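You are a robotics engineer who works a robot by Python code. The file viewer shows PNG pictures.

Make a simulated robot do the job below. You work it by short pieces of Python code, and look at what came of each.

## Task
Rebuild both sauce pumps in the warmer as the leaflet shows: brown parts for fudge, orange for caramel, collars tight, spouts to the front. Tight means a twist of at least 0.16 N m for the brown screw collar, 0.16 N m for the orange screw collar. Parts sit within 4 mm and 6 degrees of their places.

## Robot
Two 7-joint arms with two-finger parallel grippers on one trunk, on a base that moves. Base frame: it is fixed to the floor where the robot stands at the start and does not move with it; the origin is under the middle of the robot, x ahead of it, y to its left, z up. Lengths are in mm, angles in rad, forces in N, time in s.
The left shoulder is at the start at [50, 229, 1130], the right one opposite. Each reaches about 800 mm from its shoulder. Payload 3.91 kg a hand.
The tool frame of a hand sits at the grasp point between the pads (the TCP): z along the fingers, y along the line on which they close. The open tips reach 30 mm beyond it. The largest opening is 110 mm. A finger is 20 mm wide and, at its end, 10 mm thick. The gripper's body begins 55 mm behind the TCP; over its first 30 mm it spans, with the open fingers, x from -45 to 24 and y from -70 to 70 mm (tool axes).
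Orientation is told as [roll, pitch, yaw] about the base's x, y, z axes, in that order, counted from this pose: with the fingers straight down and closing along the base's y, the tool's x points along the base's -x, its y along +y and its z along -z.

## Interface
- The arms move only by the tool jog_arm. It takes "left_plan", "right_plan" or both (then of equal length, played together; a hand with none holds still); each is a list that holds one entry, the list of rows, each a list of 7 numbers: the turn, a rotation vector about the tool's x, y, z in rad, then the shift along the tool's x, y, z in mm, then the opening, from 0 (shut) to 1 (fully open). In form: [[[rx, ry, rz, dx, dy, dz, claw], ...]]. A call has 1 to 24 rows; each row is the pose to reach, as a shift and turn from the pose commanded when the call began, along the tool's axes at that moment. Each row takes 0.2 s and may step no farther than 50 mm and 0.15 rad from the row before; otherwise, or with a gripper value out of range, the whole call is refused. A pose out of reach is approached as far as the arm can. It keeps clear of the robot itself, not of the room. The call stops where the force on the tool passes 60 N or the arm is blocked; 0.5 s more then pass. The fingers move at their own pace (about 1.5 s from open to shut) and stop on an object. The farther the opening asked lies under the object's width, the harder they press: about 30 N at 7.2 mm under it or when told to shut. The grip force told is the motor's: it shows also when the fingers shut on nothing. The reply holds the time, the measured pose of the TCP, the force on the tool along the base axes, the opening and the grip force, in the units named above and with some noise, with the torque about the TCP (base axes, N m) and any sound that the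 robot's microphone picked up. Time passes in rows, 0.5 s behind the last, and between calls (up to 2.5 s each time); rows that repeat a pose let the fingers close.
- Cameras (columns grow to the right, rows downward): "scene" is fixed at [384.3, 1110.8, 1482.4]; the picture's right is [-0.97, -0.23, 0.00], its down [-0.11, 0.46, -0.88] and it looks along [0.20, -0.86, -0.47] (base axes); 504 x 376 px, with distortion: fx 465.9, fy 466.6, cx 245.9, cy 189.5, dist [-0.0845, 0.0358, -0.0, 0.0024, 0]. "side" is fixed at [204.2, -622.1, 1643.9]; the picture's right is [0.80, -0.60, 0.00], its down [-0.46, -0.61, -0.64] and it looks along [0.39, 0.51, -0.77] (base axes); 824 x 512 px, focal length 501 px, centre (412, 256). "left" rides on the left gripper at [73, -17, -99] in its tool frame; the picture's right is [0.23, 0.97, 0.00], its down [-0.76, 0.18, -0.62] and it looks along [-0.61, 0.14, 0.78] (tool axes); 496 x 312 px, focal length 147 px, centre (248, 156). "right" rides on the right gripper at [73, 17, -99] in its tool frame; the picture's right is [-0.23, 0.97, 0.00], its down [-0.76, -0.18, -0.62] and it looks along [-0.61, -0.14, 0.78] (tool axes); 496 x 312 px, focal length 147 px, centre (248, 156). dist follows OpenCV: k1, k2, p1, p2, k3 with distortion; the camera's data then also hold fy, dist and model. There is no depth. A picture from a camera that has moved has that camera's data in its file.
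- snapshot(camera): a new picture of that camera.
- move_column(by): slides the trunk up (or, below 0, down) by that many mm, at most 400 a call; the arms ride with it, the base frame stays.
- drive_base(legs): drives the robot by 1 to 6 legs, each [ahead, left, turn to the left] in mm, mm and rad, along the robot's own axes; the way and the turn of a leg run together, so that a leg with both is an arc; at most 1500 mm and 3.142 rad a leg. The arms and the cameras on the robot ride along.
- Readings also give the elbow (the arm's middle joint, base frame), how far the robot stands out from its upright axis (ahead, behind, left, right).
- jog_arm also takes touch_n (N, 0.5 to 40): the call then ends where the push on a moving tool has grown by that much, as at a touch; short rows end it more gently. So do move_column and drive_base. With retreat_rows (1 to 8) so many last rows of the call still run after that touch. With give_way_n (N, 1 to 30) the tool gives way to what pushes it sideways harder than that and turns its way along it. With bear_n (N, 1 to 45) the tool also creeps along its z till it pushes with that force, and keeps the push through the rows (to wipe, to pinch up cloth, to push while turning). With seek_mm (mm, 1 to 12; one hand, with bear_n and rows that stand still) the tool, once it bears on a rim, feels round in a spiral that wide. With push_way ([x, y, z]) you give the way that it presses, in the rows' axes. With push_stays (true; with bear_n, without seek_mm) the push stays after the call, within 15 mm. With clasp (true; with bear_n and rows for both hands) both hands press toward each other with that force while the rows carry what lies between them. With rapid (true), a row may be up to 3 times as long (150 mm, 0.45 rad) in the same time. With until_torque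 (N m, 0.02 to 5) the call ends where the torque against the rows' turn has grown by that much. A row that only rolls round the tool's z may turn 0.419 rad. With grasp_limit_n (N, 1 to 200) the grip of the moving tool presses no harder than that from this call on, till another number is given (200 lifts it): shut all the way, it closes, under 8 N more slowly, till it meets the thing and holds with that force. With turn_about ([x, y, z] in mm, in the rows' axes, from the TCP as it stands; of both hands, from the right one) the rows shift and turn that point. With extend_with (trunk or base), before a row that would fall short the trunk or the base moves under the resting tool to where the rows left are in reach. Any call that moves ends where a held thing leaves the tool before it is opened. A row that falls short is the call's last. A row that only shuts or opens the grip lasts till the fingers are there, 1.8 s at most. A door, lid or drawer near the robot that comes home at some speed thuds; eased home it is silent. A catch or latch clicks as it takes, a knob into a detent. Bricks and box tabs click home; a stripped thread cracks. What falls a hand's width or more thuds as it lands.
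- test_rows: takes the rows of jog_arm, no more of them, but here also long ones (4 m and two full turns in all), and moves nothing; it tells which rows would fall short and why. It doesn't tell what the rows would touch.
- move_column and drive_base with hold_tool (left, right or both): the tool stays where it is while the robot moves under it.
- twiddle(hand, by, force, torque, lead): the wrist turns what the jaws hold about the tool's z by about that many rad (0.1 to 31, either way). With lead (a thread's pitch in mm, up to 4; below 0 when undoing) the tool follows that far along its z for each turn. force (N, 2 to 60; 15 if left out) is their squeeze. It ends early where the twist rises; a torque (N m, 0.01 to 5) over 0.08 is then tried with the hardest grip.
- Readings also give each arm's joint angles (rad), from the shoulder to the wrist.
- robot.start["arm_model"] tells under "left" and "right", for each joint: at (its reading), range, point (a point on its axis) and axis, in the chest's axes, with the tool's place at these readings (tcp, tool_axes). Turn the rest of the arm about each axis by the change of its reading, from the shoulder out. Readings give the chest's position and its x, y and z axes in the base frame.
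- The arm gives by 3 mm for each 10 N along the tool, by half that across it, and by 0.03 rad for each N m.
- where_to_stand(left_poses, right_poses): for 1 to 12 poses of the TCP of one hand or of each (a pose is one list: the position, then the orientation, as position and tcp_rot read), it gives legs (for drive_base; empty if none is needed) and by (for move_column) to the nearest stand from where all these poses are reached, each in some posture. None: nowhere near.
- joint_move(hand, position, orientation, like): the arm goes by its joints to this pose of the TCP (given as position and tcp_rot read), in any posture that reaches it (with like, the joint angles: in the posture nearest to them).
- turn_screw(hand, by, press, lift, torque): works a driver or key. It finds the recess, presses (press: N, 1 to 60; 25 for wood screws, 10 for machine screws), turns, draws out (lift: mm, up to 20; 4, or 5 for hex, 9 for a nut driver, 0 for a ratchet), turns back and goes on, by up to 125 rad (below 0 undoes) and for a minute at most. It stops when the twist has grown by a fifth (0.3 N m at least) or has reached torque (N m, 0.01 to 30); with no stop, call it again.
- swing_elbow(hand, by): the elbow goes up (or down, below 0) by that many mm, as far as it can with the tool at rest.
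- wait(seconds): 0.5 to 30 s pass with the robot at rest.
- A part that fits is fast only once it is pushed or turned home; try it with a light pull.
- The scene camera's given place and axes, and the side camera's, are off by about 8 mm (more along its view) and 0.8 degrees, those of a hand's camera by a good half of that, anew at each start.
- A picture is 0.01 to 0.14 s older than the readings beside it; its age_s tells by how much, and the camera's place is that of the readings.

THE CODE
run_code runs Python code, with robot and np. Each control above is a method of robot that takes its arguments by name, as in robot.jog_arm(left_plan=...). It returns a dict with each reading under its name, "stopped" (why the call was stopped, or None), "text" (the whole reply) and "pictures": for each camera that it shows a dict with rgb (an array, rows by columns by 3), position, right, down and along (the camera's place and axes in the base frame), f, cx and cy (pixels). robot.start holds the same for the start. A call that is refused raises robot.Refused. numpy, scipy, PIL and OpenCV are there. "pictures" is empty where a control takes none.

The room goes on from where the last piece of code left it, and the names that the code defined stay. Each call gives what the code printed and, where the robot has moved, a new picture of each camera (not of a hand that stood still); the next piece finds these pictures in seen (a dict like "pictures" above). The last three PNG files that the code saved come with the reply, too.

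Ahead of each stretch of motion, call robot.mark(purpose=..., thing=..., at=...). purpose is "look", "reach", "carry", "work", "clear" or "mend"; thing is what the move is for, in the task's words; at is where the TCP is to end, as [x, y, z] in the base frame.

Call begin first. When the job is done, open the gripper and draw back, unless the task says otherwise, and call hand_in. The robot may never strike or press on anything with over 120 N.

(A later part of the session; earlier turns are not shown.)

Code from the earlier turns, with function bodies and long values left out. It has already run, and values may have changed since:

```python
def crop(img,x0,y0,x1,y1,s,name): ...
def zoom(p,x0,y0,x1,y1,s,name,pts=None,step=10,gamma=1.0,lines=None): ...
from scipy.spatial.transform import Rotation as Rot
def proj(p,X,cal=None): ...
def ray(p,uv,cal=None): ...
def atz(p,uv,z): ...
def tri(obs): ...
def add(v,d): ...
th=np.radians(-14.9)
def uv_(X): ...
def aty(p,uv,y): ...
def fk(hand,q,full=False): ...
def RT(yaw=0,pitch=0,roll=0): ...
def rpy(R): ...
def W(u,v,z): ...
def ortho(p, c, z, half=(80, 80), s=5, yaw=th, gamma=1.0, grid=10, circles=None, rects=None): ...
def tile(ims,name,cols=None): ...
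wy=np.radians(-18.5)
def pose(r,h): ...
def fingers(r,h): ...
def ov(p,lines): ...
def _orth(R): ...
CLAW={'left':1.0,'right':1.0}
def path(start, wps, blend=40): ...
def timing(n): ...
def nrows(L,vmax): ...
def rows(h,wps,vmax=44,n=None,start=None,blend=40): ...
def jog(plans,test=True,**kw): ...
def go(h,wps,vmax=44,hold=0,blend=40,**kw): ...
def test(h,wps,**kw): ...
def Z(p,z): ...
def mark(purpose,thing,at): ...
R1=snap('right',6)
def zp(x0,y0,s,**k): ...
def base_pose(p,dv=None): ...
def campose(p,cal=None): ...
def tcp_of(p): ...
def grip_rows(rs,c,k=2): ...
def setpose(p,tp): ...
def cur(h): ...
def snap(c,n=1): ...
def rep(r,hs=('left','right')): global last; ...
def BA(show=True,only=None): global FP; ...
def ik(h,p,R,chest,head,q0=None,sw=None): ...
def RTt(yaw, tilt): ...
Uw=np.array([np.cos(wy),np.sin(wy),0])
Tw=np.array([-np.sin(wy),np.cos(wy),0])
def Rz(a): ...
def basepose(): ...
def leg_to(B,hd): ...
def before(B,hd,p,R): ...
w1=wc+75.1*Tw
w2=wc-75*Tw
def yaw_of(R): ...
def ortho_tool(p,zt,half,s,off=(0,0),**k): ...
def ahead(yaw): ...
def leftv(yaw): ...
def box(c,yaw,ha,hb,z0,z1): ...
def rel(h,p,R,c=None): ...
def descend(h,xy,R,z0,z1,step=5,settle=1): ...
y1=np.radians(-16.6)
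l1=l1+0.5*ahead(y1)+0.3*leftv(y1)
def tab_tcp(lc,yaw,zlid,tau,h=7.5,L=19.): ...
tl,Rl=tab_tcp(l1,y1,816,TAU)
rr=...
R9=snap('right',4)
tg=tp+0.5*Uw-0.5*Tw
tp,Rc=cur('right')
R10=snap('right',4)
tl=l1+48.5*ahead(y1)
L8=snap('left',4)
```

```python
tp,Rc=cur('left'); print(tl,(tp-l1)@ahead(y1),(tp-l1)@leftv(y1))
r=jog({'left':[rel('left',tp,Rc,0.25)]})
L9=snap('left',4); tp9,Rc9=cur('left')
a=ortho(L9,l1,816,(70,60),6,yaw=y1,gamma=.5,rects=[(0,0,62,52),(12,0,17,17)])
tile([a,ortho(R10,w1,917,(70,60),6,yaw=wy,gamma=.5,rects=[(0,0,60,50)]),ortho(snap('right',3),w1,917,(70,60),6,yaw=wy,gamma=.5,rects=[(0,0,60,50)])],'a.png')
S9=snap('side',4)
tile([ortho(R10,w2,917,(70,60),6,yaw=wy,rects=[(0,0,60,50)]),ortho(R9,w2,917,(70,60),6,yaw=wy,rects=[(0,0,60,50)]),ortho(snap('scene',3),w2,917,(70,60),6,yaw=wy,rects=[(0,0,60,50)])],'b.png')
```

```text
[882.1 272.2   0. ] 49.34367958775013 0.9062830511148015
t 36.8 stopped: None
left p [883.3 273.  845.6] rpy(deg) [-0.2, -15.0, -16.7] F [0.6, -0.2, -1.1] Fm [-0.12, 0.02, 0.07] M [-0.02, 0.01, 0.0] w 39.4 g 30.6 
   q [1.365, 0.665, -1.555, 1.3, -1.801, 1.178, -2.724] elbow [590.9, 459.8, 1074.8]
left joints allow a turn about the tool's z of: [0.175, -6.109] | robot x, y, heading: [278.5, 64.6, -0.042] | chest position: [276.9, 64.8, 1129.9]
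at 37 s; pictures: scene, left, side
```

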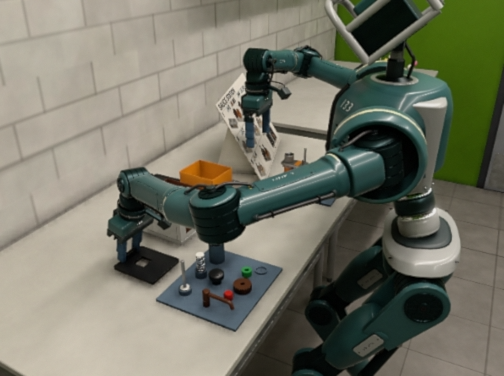

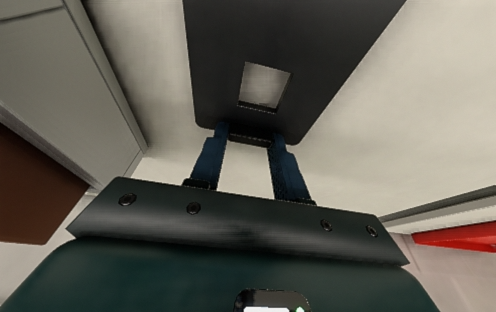

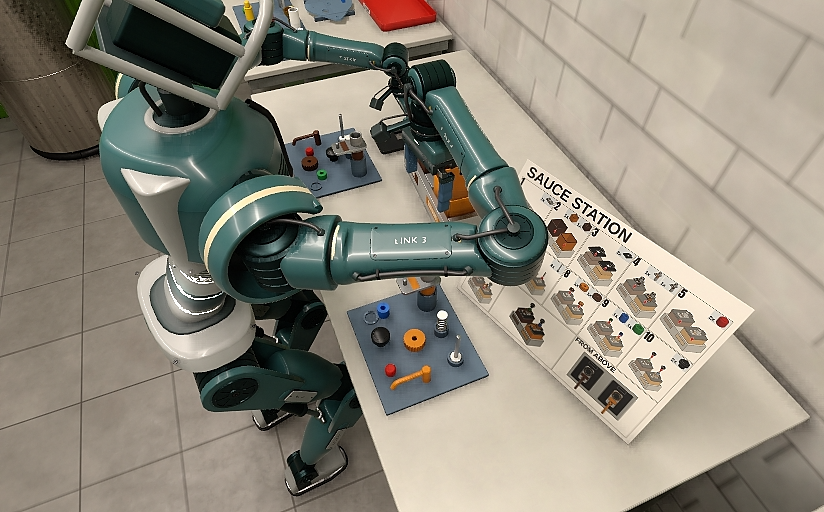

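View /workdir/runs/start0/a.png

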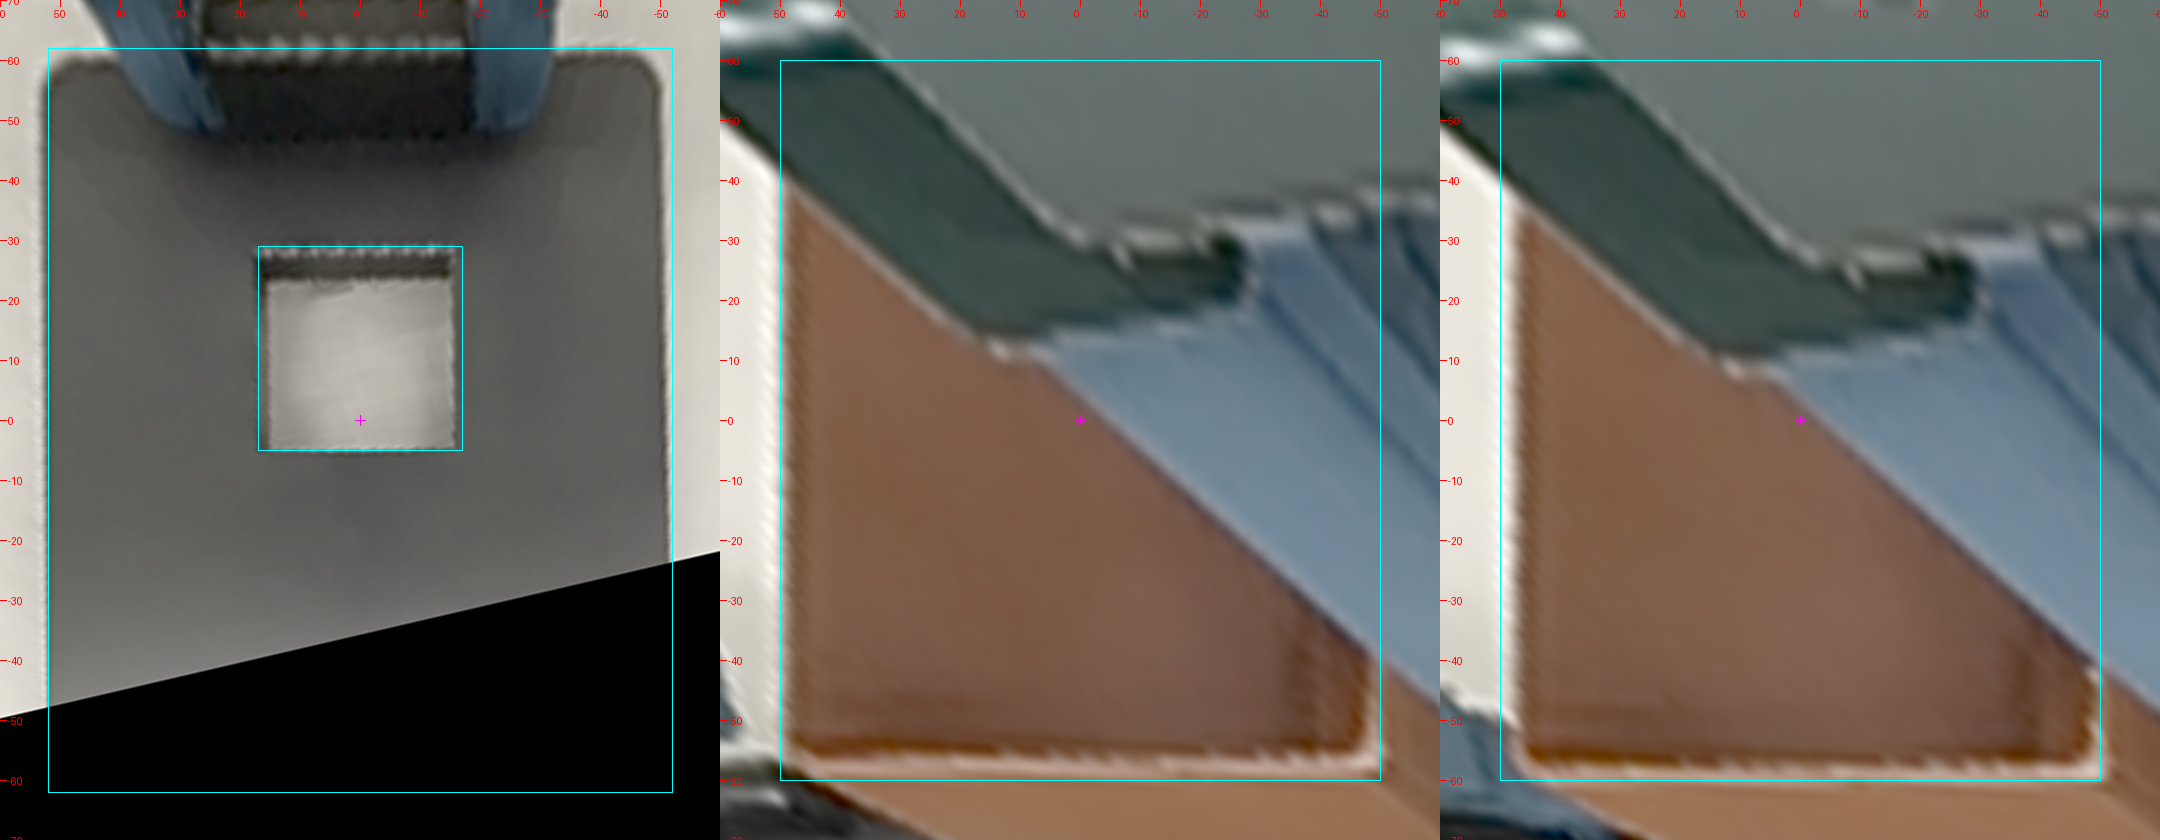

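View /workdir/runs/start0/b.png

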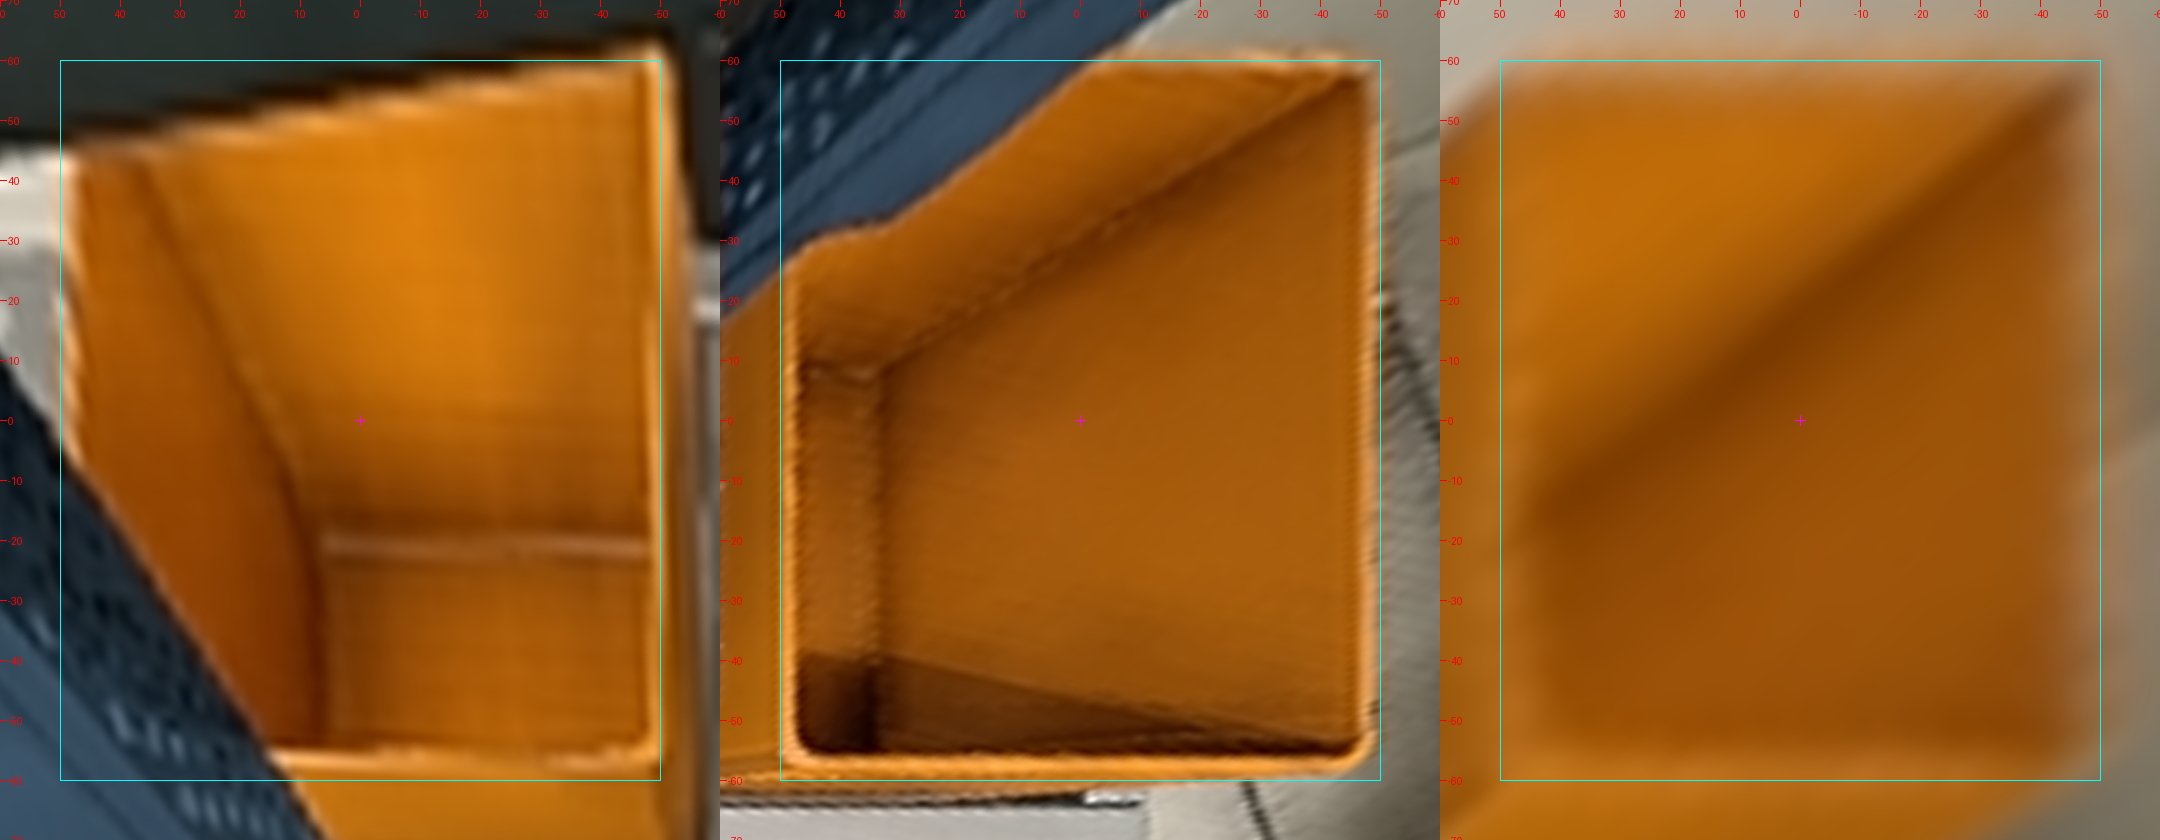

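```python
j1=w1-1.4*Tw; j2=w2+0.8*Uw-0.6*Tw
def inhand(tp,Rc,c,yaw): return Rc.T@(np.array(c)-tp), Rc.T@Rz(yaw)
def tcp_for(ih,c,yaw): R=Rz(yaw)@ih[1].T; return np.array(c)-R@ih[0], R
def obj_now(h,ih): tp,Rc=cur(h); R=Rc@ih[1]; return tp+Rc@ih[0], R
ihl=inhand(tp9,Rc9,Z(l1-0.5*ahead(y1)+0.6*leftv(y1),816),y1+0.003)
pt,Rt=tcp_for(ihl,Z(j1,938),wy-0.002); print(pt)
mark('carry','lid for fudge',pt-[0,0,15])
r=go('left',[(Z(tp9,995),Rc9,.25,45),(Z(pt,995),Rt,.25,22),(pt,Rt,.25)],vmax=36,hold=1)
L11=snap('left',4); R11=snap('right',4); S11=snap('side',4)
c,Ro=obj_now('left',ihl); print('lid',c,(c-j1)@Uw,(c-j1)@Tw,np.degrees(Rot.from_matrix(Ro).as_euler('xyz')))
print('diff to L9',np.abs(L11['rgb']-L9['rgb'])[60:130,235:300].mean())
a=zoom(L9,180,30,330,160,5,'a.png',gamma=.6); b=zoom(L11,180,30,330,160,5,'a.png',gamma=.6); tile([a,b],'a.png')
zoom(R11,320,95,450,185,11,'b.png',gamma=.6,lines=ov(R11,box(c,wy,61.5,51.5,c[2]-6,c[2])))
```

```text
[881.3  81.7 967.6]
t 39.8 stopped: None
left p [881.5  79.3 966.4] rpy(deg) [0.1, -15.0, -18.8] F [0.3, -0.2, -2.1] Fm None M [-0.01, -0.01, -0.05] w 39.4 g 30.3 
   q [1.574, 0.216, -1.506, 1.129, -1.752, 1.419, -2.512] elbow [643.1, 330.2, 1133.8]
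left joints allow a turn about the tool's z of: [0.349, -5.585] | robot x, y, heading: [278.5, 64.6, -0.042] | chest position: [277.0, 64.7, 1129.9]
lid [834.1  94.9 936.8] 0.9644666005031417 -2.184041284268588 [  0.2  -0.  -18.5]
diff to L9 32.61382783882784
at 40 s; pictures: scene, left, side, a.png, b.png
```

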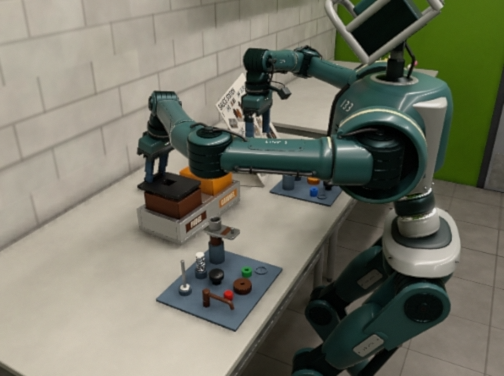

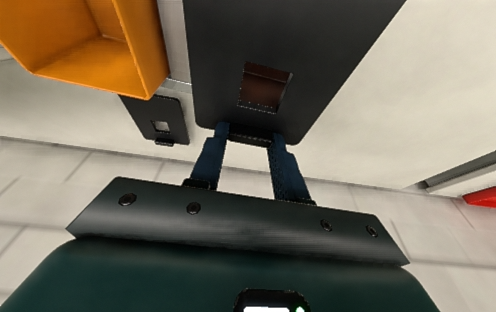

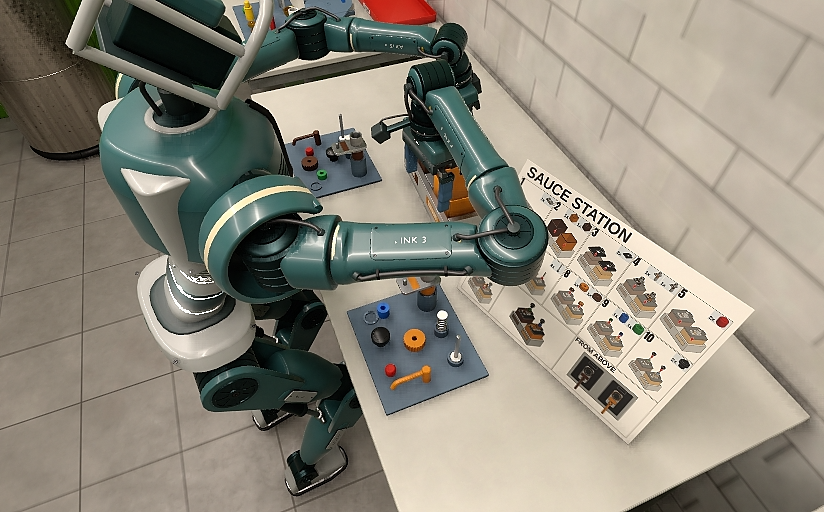

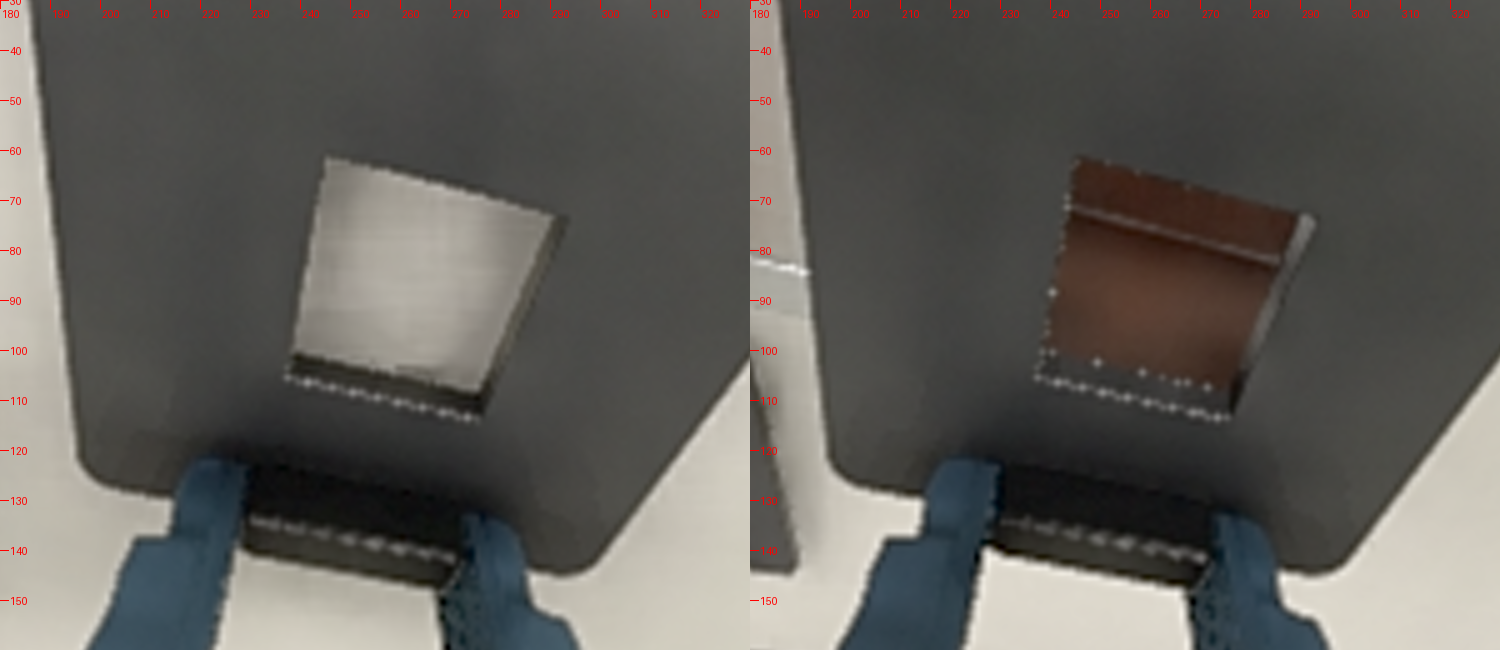

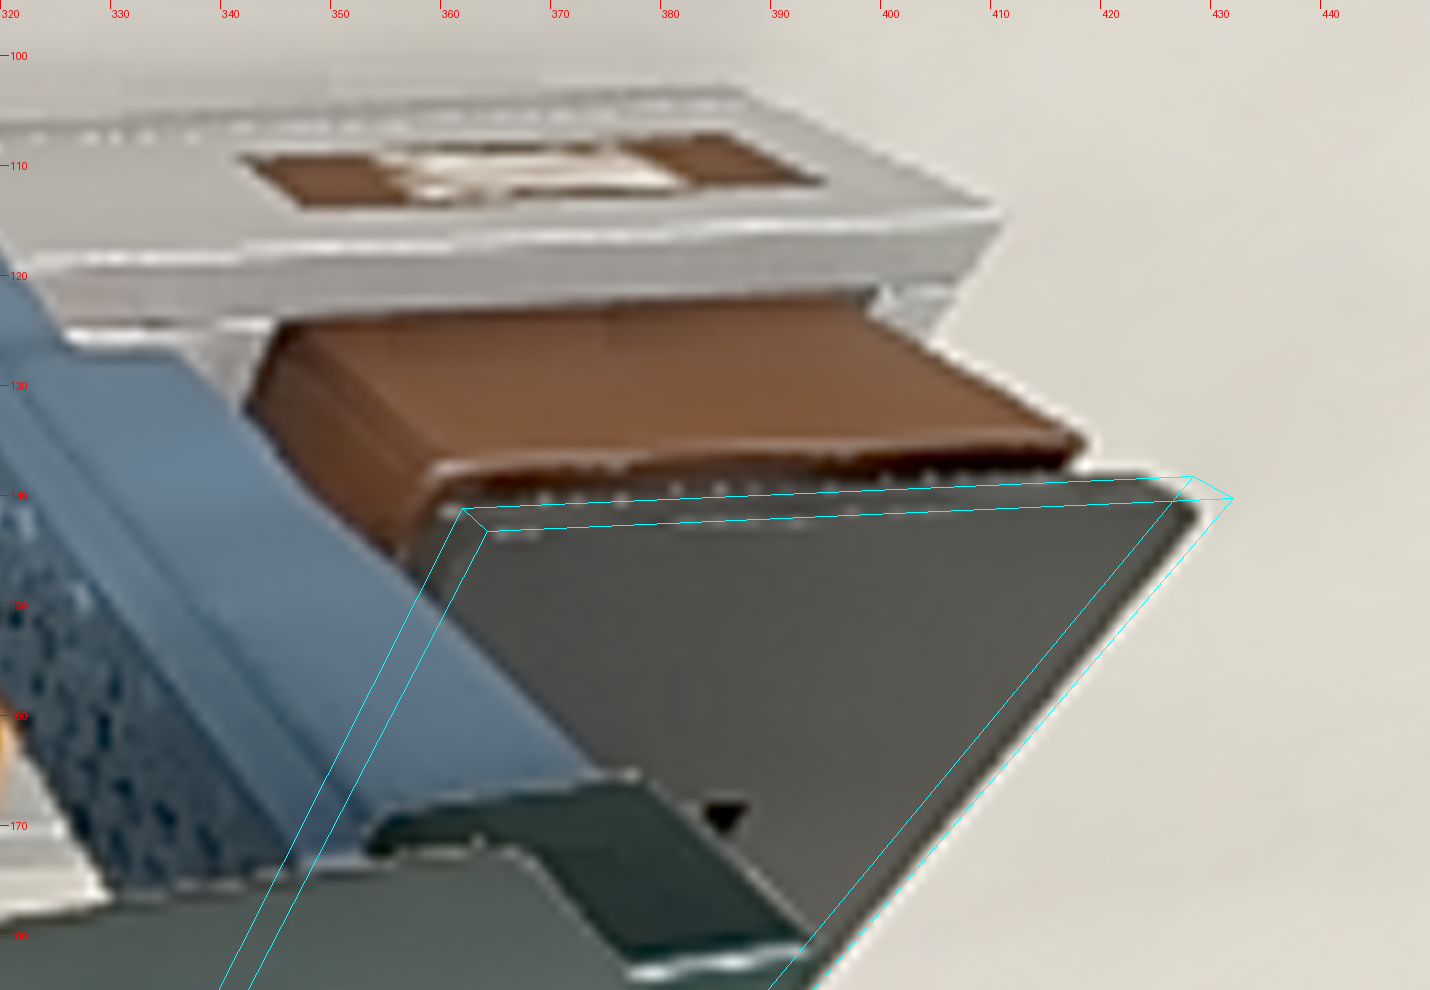

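```python
EST={'left':np.array([881.25,80.15,966.8]),'right':cur('right')[0]}; HIST=[]; ALPHA=0.5
def st(h): return EST[h].copy(),cur(h)[1]
def rel(h,p,R,c=None):
    p0,R0_=st(h); return [*map(float,Rot.from_matrix(R0_.T@R).as_rotvec()),*map(float,R0_.T@(np.array(p)-p0)),float(CLAW[h] if c is None else c)]
def stay(h,c=None): return [0.,0.,0.,0.,0.,0.,float(CLAW[h] if c is None else c)]
_rows=rows
def rows(h,wps,vmax=44,n=None,start=None,blend=40): return _rows(h,wps,vmax,n,start or st(h),blend)
def jog(plans,test=True,**kw):
    n=max(len(v) for v in plans.values())
    plans={h:v+[v[-1]]*(n-len(v)) for h,v in plans.items()}
    if test:
        t=robot.test_rows(**{h+'_plan':[v[:24]] for h,v in plans.items()})['text']
        if 'every row is in reach' not in t or 'short' in t: print('TEST:',t); raise RuntimeError('not in reach')
    s0={h:st(h) for h in plans}; q0={h:last[h+'_joint angles'] for h in plans}
    r=robot.jog_arm(**{h+'_plan':[v] for h,v in plans.items()},**kw)
    rep(r,tuple(plans))
    for h,v in plans.items():
        CLAW[h]=v[-1][6]; p0,R0_=s0[h]; e=p0+R0_@np.array(v[-1][3:6]); m=cur(h)[0]
        if r['stopped'] or 'bear_n' in kw: e[2]=m[2]
        d=m-e; a=ALPHA if np.linalg.norm(d)<4.5 and 'seek_mm' not in kw and 'give_way_n' not in kw else 1
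        if np.linalg.norm(v[-1][3:6])<1e-6 and a<1: a=0.15
        EST[h]=e+a*d; HIST.append((h,e,m,q0[h],last[h+'_joint angles'],np.array(v)[:,3:6]@R0_.T,r['stopped'])); print('   miss',h,d)
    return r
def resync():
    for h in EST: EST[h]=cur(h)[0]
tg=pt+0.3*Tw
r=jog({'left':descend('left',tg,Rt,964,946,step=3,settle=0)},touch_n=4)
c,Ro=obj_now('left',ihl); print('lid',c,(c-j1)@Uw,(c-j1)@Tw,np.degrees(Rot.from_matrix(Ro).as_euler('xyz')))
L12=snap('left',4); R12=snap('right',4); C12=snap('scene',4)
a=zoom(R12,320,95,450,185,7,'b.png',gamma=.6); b=zoom(C12,130,160,220,230,10,'b.png',gamma=.6); tile([a,b],'b.png')
```

```text
t 41.1 stopped: stopped in row 4 (left hand): the force on the tool changed by as much as was asked; the commanded pose now lies on the row's line, as far along as the tool got
left p [881.8  83.2 961.9] rpy(deg) [-0.1, -15.1, -18.7] F [0.0, 0.8, 0.0] Fm None M [-0.07, -0.06, -0.03] w 39.4 g 30.0 
   q [1.567, 0.225, -1.508, 1.138, -1.754, 1.412, -2.512] elbow [646.2, 332.8, 1129.7]
left joints allow a turn about the tool's z of: [0.349, -5.585] | robot x, y, heading: [278.5, 64.5, -0.042] | chest position: [276.8, 64.8, 1129.9] | stopped in row 4 (left hand): the force on the tool changed by as much as was asked; the commanded pose now lies on the row's line, as far along as the tool got
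   miss left [0.4 1.2 0. ]
lid [834.4  98.7 932.2] 0.07045164267155161 1.5124736820341063 [  0.1  -0.1 -18.5]
at 41 s; pictures: scene, left, side, b.png
```

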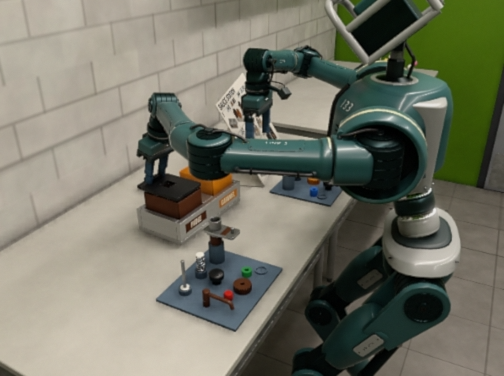

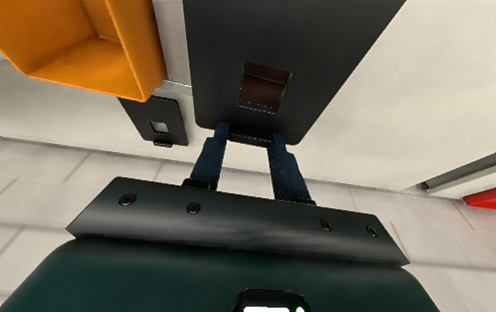

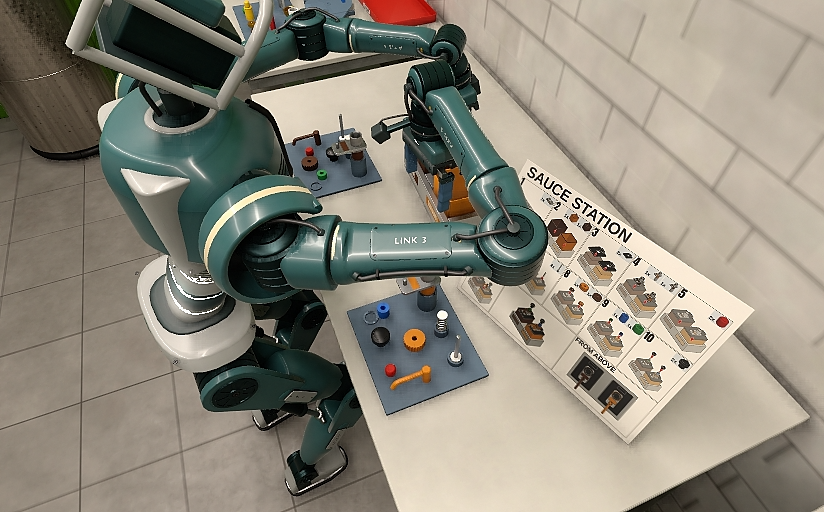

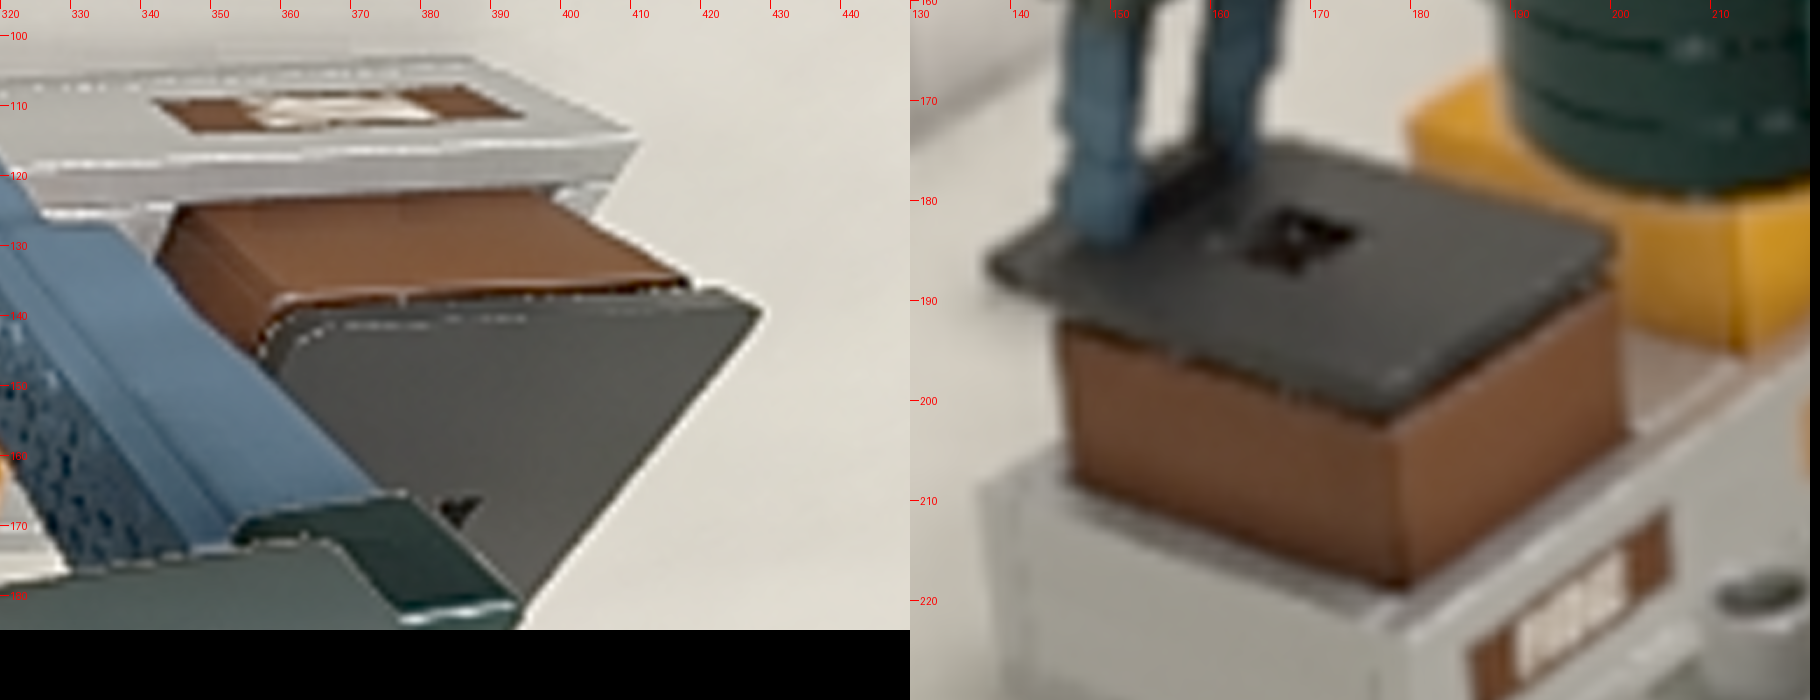

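```python
tile([ortho(p,j2+30*Uw+20*Tw,917,(40,40),8,yaw=wy,rects=[(-30,-20,60,50)],grid=5) for p in (L11,L12)],'a.png')
print(L11['position'],L12['position'])
for hh in HIST: print(hh[3],hh[4])
```

```text
[ 785.1   93.9 1043.2] [ 785.3   98.1 1038.5]
[1.574, 0.216, -1.506, 1.129, -1.752, 1.419, -2.512] [1.567, 0.225, -1.508, 1.138, -1.754, 1.412, -2.512]
at 41 s; pictures: a.png
```

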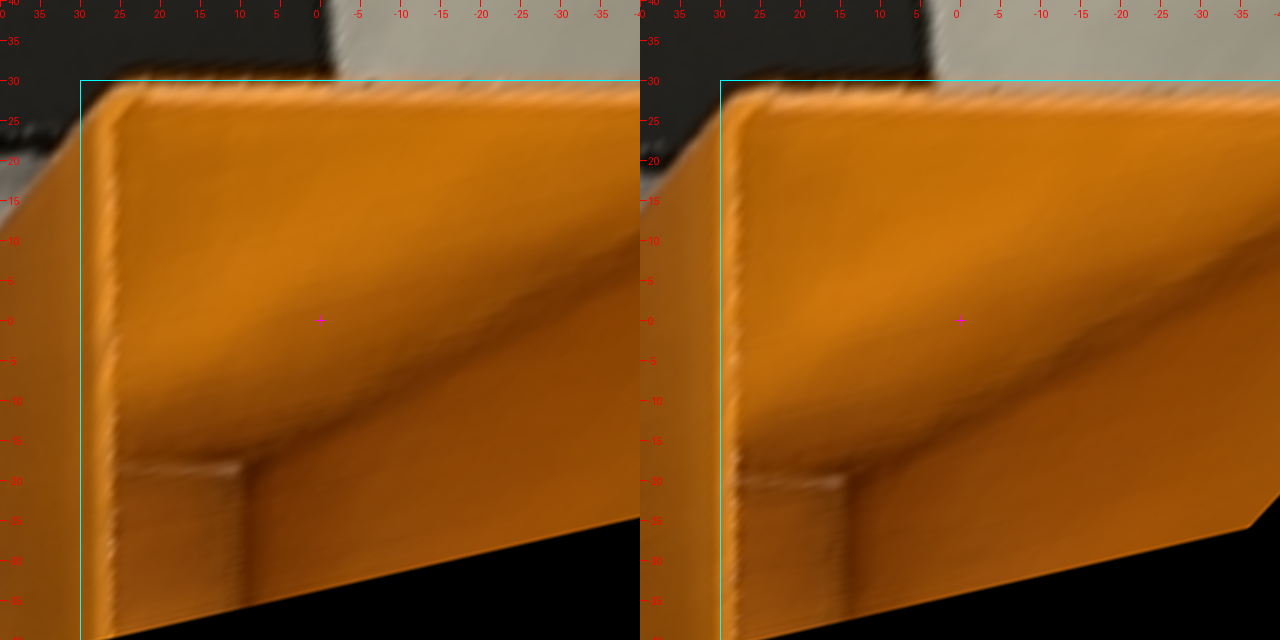

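```python
ALPHA=0.25
EST={'left':pose(last,'left')[0]+np.array([0.1,-1.0,0]),'right':pose(last,'right')[0]+[0.3,0.5,0]}; ESR={h:pose(last,h)[1] for h in EST}
ESR['left']=Rot.from_matrix([ESR['left'],tcp_of(L11)[1]]).mean().as_matrix()
def cur(h): return EST[h].copy(),ESR[h].copy()
def st(h): return cur(h)
def rep(r,hs=('left','right')):
    global last; last=r
    print('t',r.get('time'),'stopped:',r['stopped'])
    for h in hs:
        p,R=pose(r,h)
        print(h,'read',p,'rpy',np.round(np.degrees(rpy(R)),1).tolist(),'F',r[h+'_wrist_force'],'Fm',r.get(h+'_mean force'),'M',r[h+'_moment'],'w',r[h+'_gripper_width'],'g',r[h+'_gripper_force'],'\n   q',r.get(h+'_joint angles'),'elbow',r.get(h+'_elbow'))
    known=('position','tcp_rot','wrist_force','mean force','moment','gripper_width','gripper_force','joint angles','elbow')
    extra=[l for l in r['text'].split('\n') if not l.startswith(tuple(h+'_'+k for h in('left','right') for k in known)+('time','trunk','stands','chest axes','stopped'))]
    print(' | '.join(extra))
def jog(plans,test=True,**kw):
    n=max(len(v) for v in plans.values())
    plans={h:v+[v[-1]]*(n-len(v)) for h,v in plans.items()}
    if test:
        t=robot.test_rows(**{h+'_plan':[v[:24]] for h,v in plans.items()})['text']
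        if 'every row is in reach' not in t or 'short' in t: print('TEST:',t); raise RuntimeError('not in reach')
    s0={h:st(h) for h in plans}; q0={h:last[h+'_joint angles'] for h in plans}
    r=robot.jog_arm(**{h+'_plan':[v] for h,v in plans.items()},**kw)
    rep(r,tuple(plans))
    for h,v in plans.items():
        CLAW[h]=v[-1][6]; p0,R0_=s0[h]; e=p0+R0_@np.array(v[-1][3:6]); Re=R0_@Rot.from_rotvec(v[-1][:3]).as_matrix(); m,Rm=pose(r,h)
        if r['stopped'] or 'bear_n' in kw: e[2]=m[2]
        d=m-e; dr=Rot.from_matrix(Rm@Re.T).as_rotvec()
        a=ALPHA if np.linalg.norm(d)<5 and 'seek_mm' not in kw and 'give_way_n' not in kw else 1
        if np.linalg.norm(v[-1][3:5])<8 and a<1: a=0.0 if np.linalg.norm(v[-1][3:6])<20 else 0.1
        b=a if np.linalg.norm(dr)<0.015 else 1
        EST[h]=e+a*d; ESR[h]=Rot.from_rotvec(min(b,1)*dr).as_matrix()@Re
        HIST.append((h,e,m,q0[h],last[h+'_joint angles'],np.array(v)[:,3:6]@R0_.T,r['stopped'],dr)); print('   est',h,EST[h],'read-cmd',d,dr*1000)
    return r
def resync(hs=('left','right')):
    for h in hs: EST[h],ESR[h]=pose(last,h)
setpose(L12,cur('left')); setpose(R12,cur('right'))
c,Ro=obj_now('left',ihl); print('lid',c,(c-j1)@Uw,(c-j1)@Tw,np.degrees(Rot.from_matrix(Ro).as_euler('xyz')))
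ims=[ortho(R12,j1-55*Uw,z,(20,65),7,yaw=wy,gamma=.5,grid=5,rects=[(55,0,a,b)]) for z,a,b in((917,60,50),(c[2],61.5,51.5))]
ims+=[ortho(C12,j1+40*Tw,z,(70,20),5,yaw=wy,gamma=.5,grid=5,rects=[(0,-40,a,b)]).rotate(90,expand=True) for z,a,b in((917,60,50),(c[2],61.5,51.5))]
tile(ims,'a.png',2)
tile([ortho(L12,j1,z,(70,60),6,yaw=wy,gamma=.5,grid=5,rects=rc) for z,rc in((c[2],[(0,0,61.5,51.5),(12,0,17,17)]),(824,[(0,0,57,47)]))],'b.png')
```

```text
lid [834.5  97.7 932.2] 0.453073577089297 0.6444838511053237 [  0.1  -0.1 -18.5]
at 41 s; pictures: a.png, b.png
```

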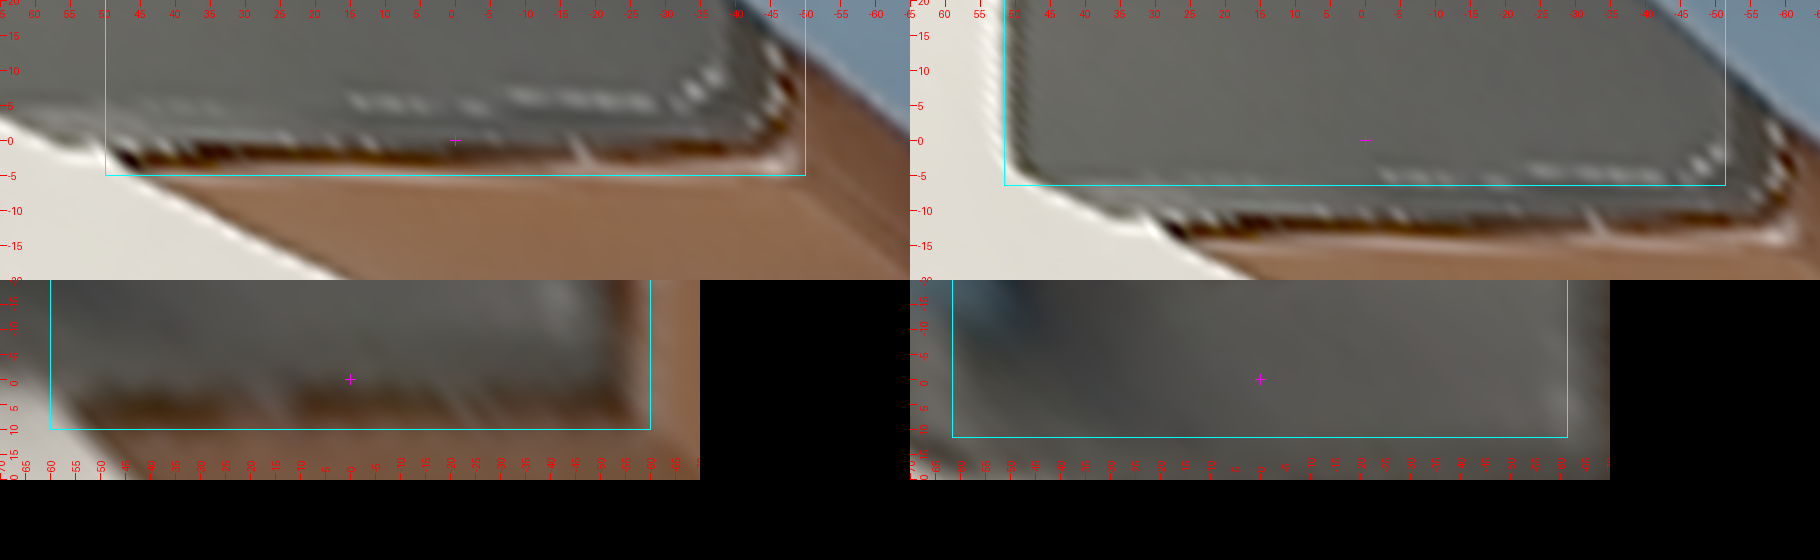

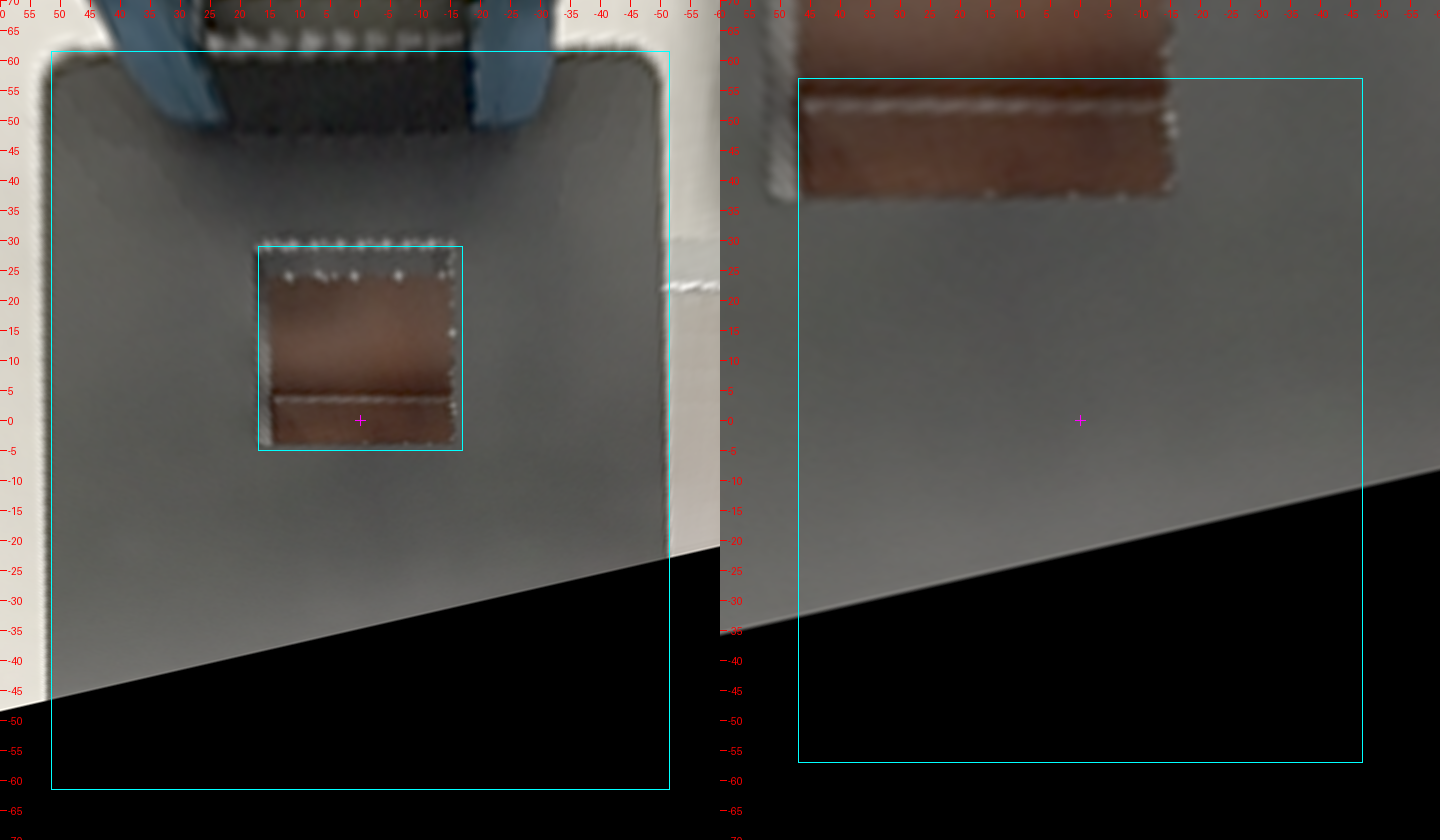

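```python
tp,Rc=cur('left'); tg=tp-0.9*Tw-0.3*Uw
r=jog({'left':descend('left',tg,Rc,962,949,step=1.5,settle=0)},touch_n=6)
c,Ro=obj_now('left',ihl); print('lid',c,(c-j1)@Uw,(c-j1)@Tw,np.degrees(Rot.from_matrix(Ro).as_euler('xyz')))
L13=snap('left',4); R13=snap('right',4); C13=snap('scene',4)
a=zoom(R13,320,95,450,185,7,'b.png',gamma=.6); b=zoom(C13,130,160,220,230,10,'b.png',gamma=.6); tile([a,b],'b.png')
```

```text
t 42.7 stopped: stopped in row 6 (left hand): the force on the tool changed by as much as was asked; the commanded pose now lies on the row's line, as far along as the tool got
left read [881.2  82.6 962.3] rpy [-0.1, -15.1, -18.9] F [0.0, 1.6, 0.5] Fm None M [-0.07, -0.08, -0.1] w 39.4 g 29.2 
   q [1.567, 0.227, -1.508, 1.141, -1.754, 1.412, -2.51] elbow [646.3, 329.1, 1131.1]
left joints allow a turn about the tool's z of: [0.349, -5.585] | robot x, y, heading: [278.5, 64.5, -0.042] | chest position: [276.8, 64.8, 1129.8]
   est left [881.3  81.4 962.3] read-cmd [-0.1  1.2  0. ] [-1.4  0.5 -1.9]
lid [834.   97.  932.6] 0.15307357708932626 -0.25551614889467245 [  0.1  -0.1 -18.5]
at 43 s; pictures: scene, side, b.png
```

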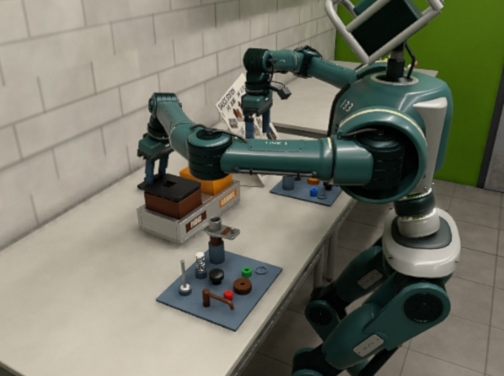

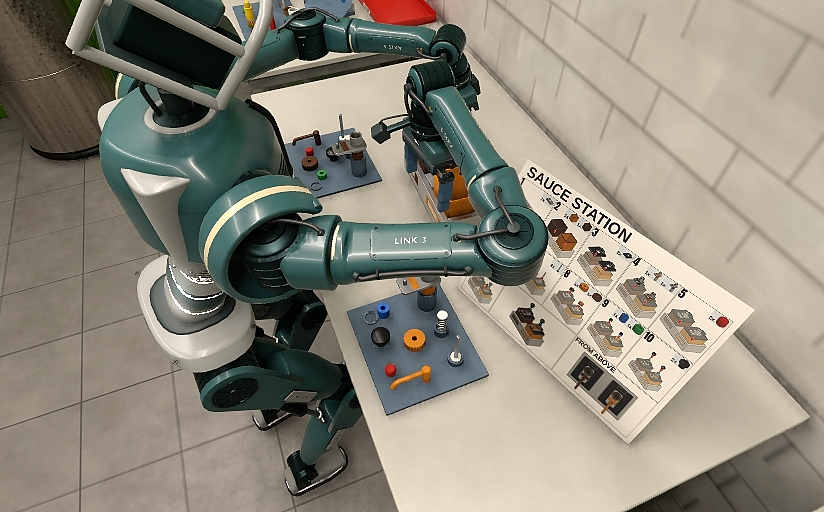

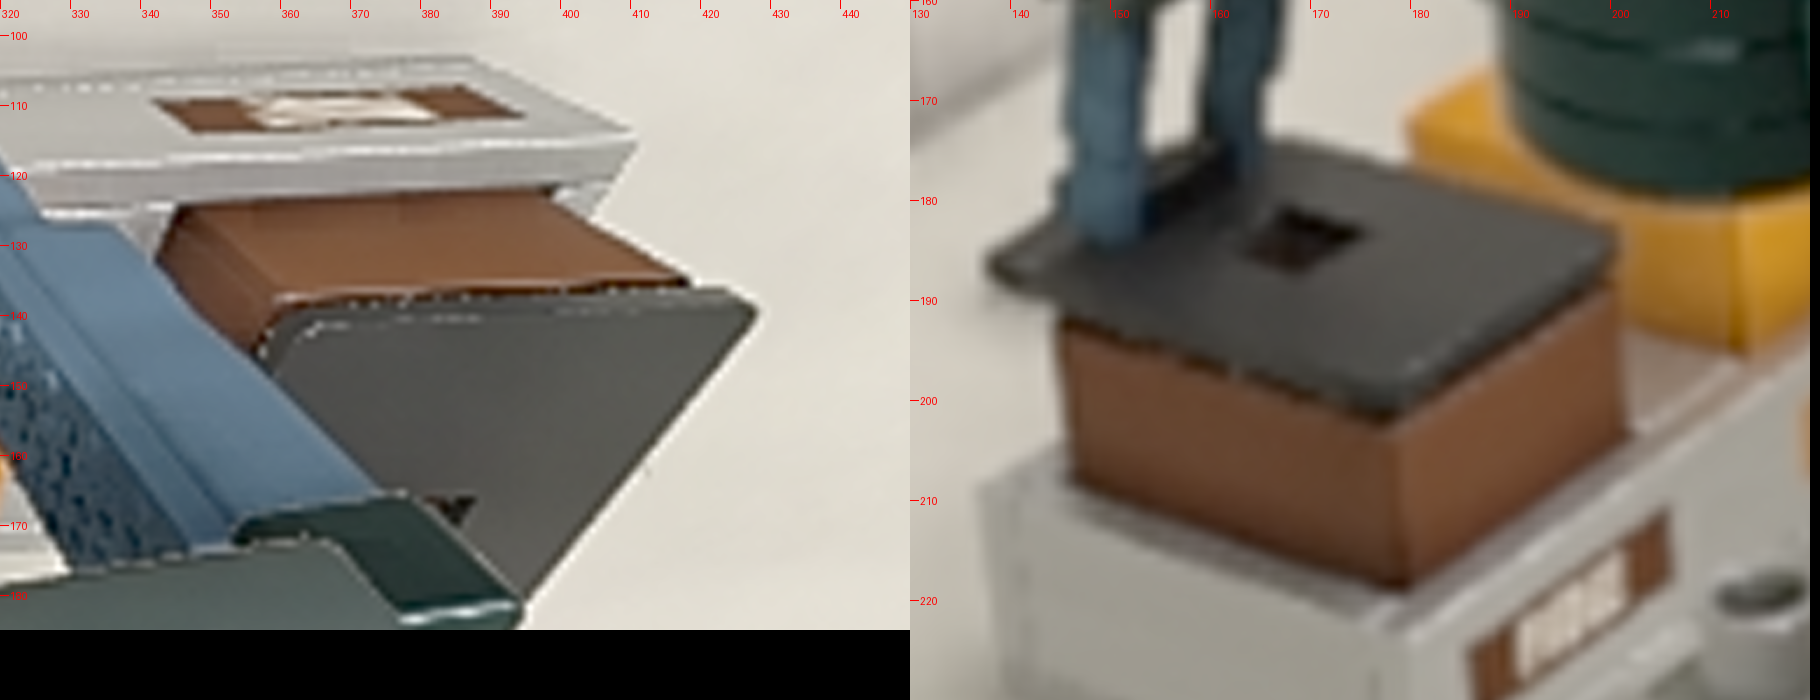

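```python
def enh(p,lo,hi): q=dict(p); q['rgb']=np.clip((np.asarray(p['rgb'])-lo)/(hi-lo)*255,0,255); return q
R13=snap('right',12); L13=snap('left',6)
c,Ro=obj_now('left',ihl)
ims=[zoom(enh(p,0,150),345,128,435,152,18,'a.png',gamma=.8,step=5) for p in (R10,R11,R13)]
tile(ims,'a.png',1)
a=zoom(L11,180,30,330,160,5,'b.png',gamma=.6); b=zoom(L13,180,30,330,160,5,'b.png',gamma=.6); tile([a,b],'b.png')
tile([zoom(enh(R1,0,200),430,100,496,170,10,'c.png',gamma=.7),zoom(enh(L11,0,220),110,88,195,152,10,'c.png',gamma=.7)],'c.png')
```

```text
at 43 s; pictures: a.png, b.png, c.png
```

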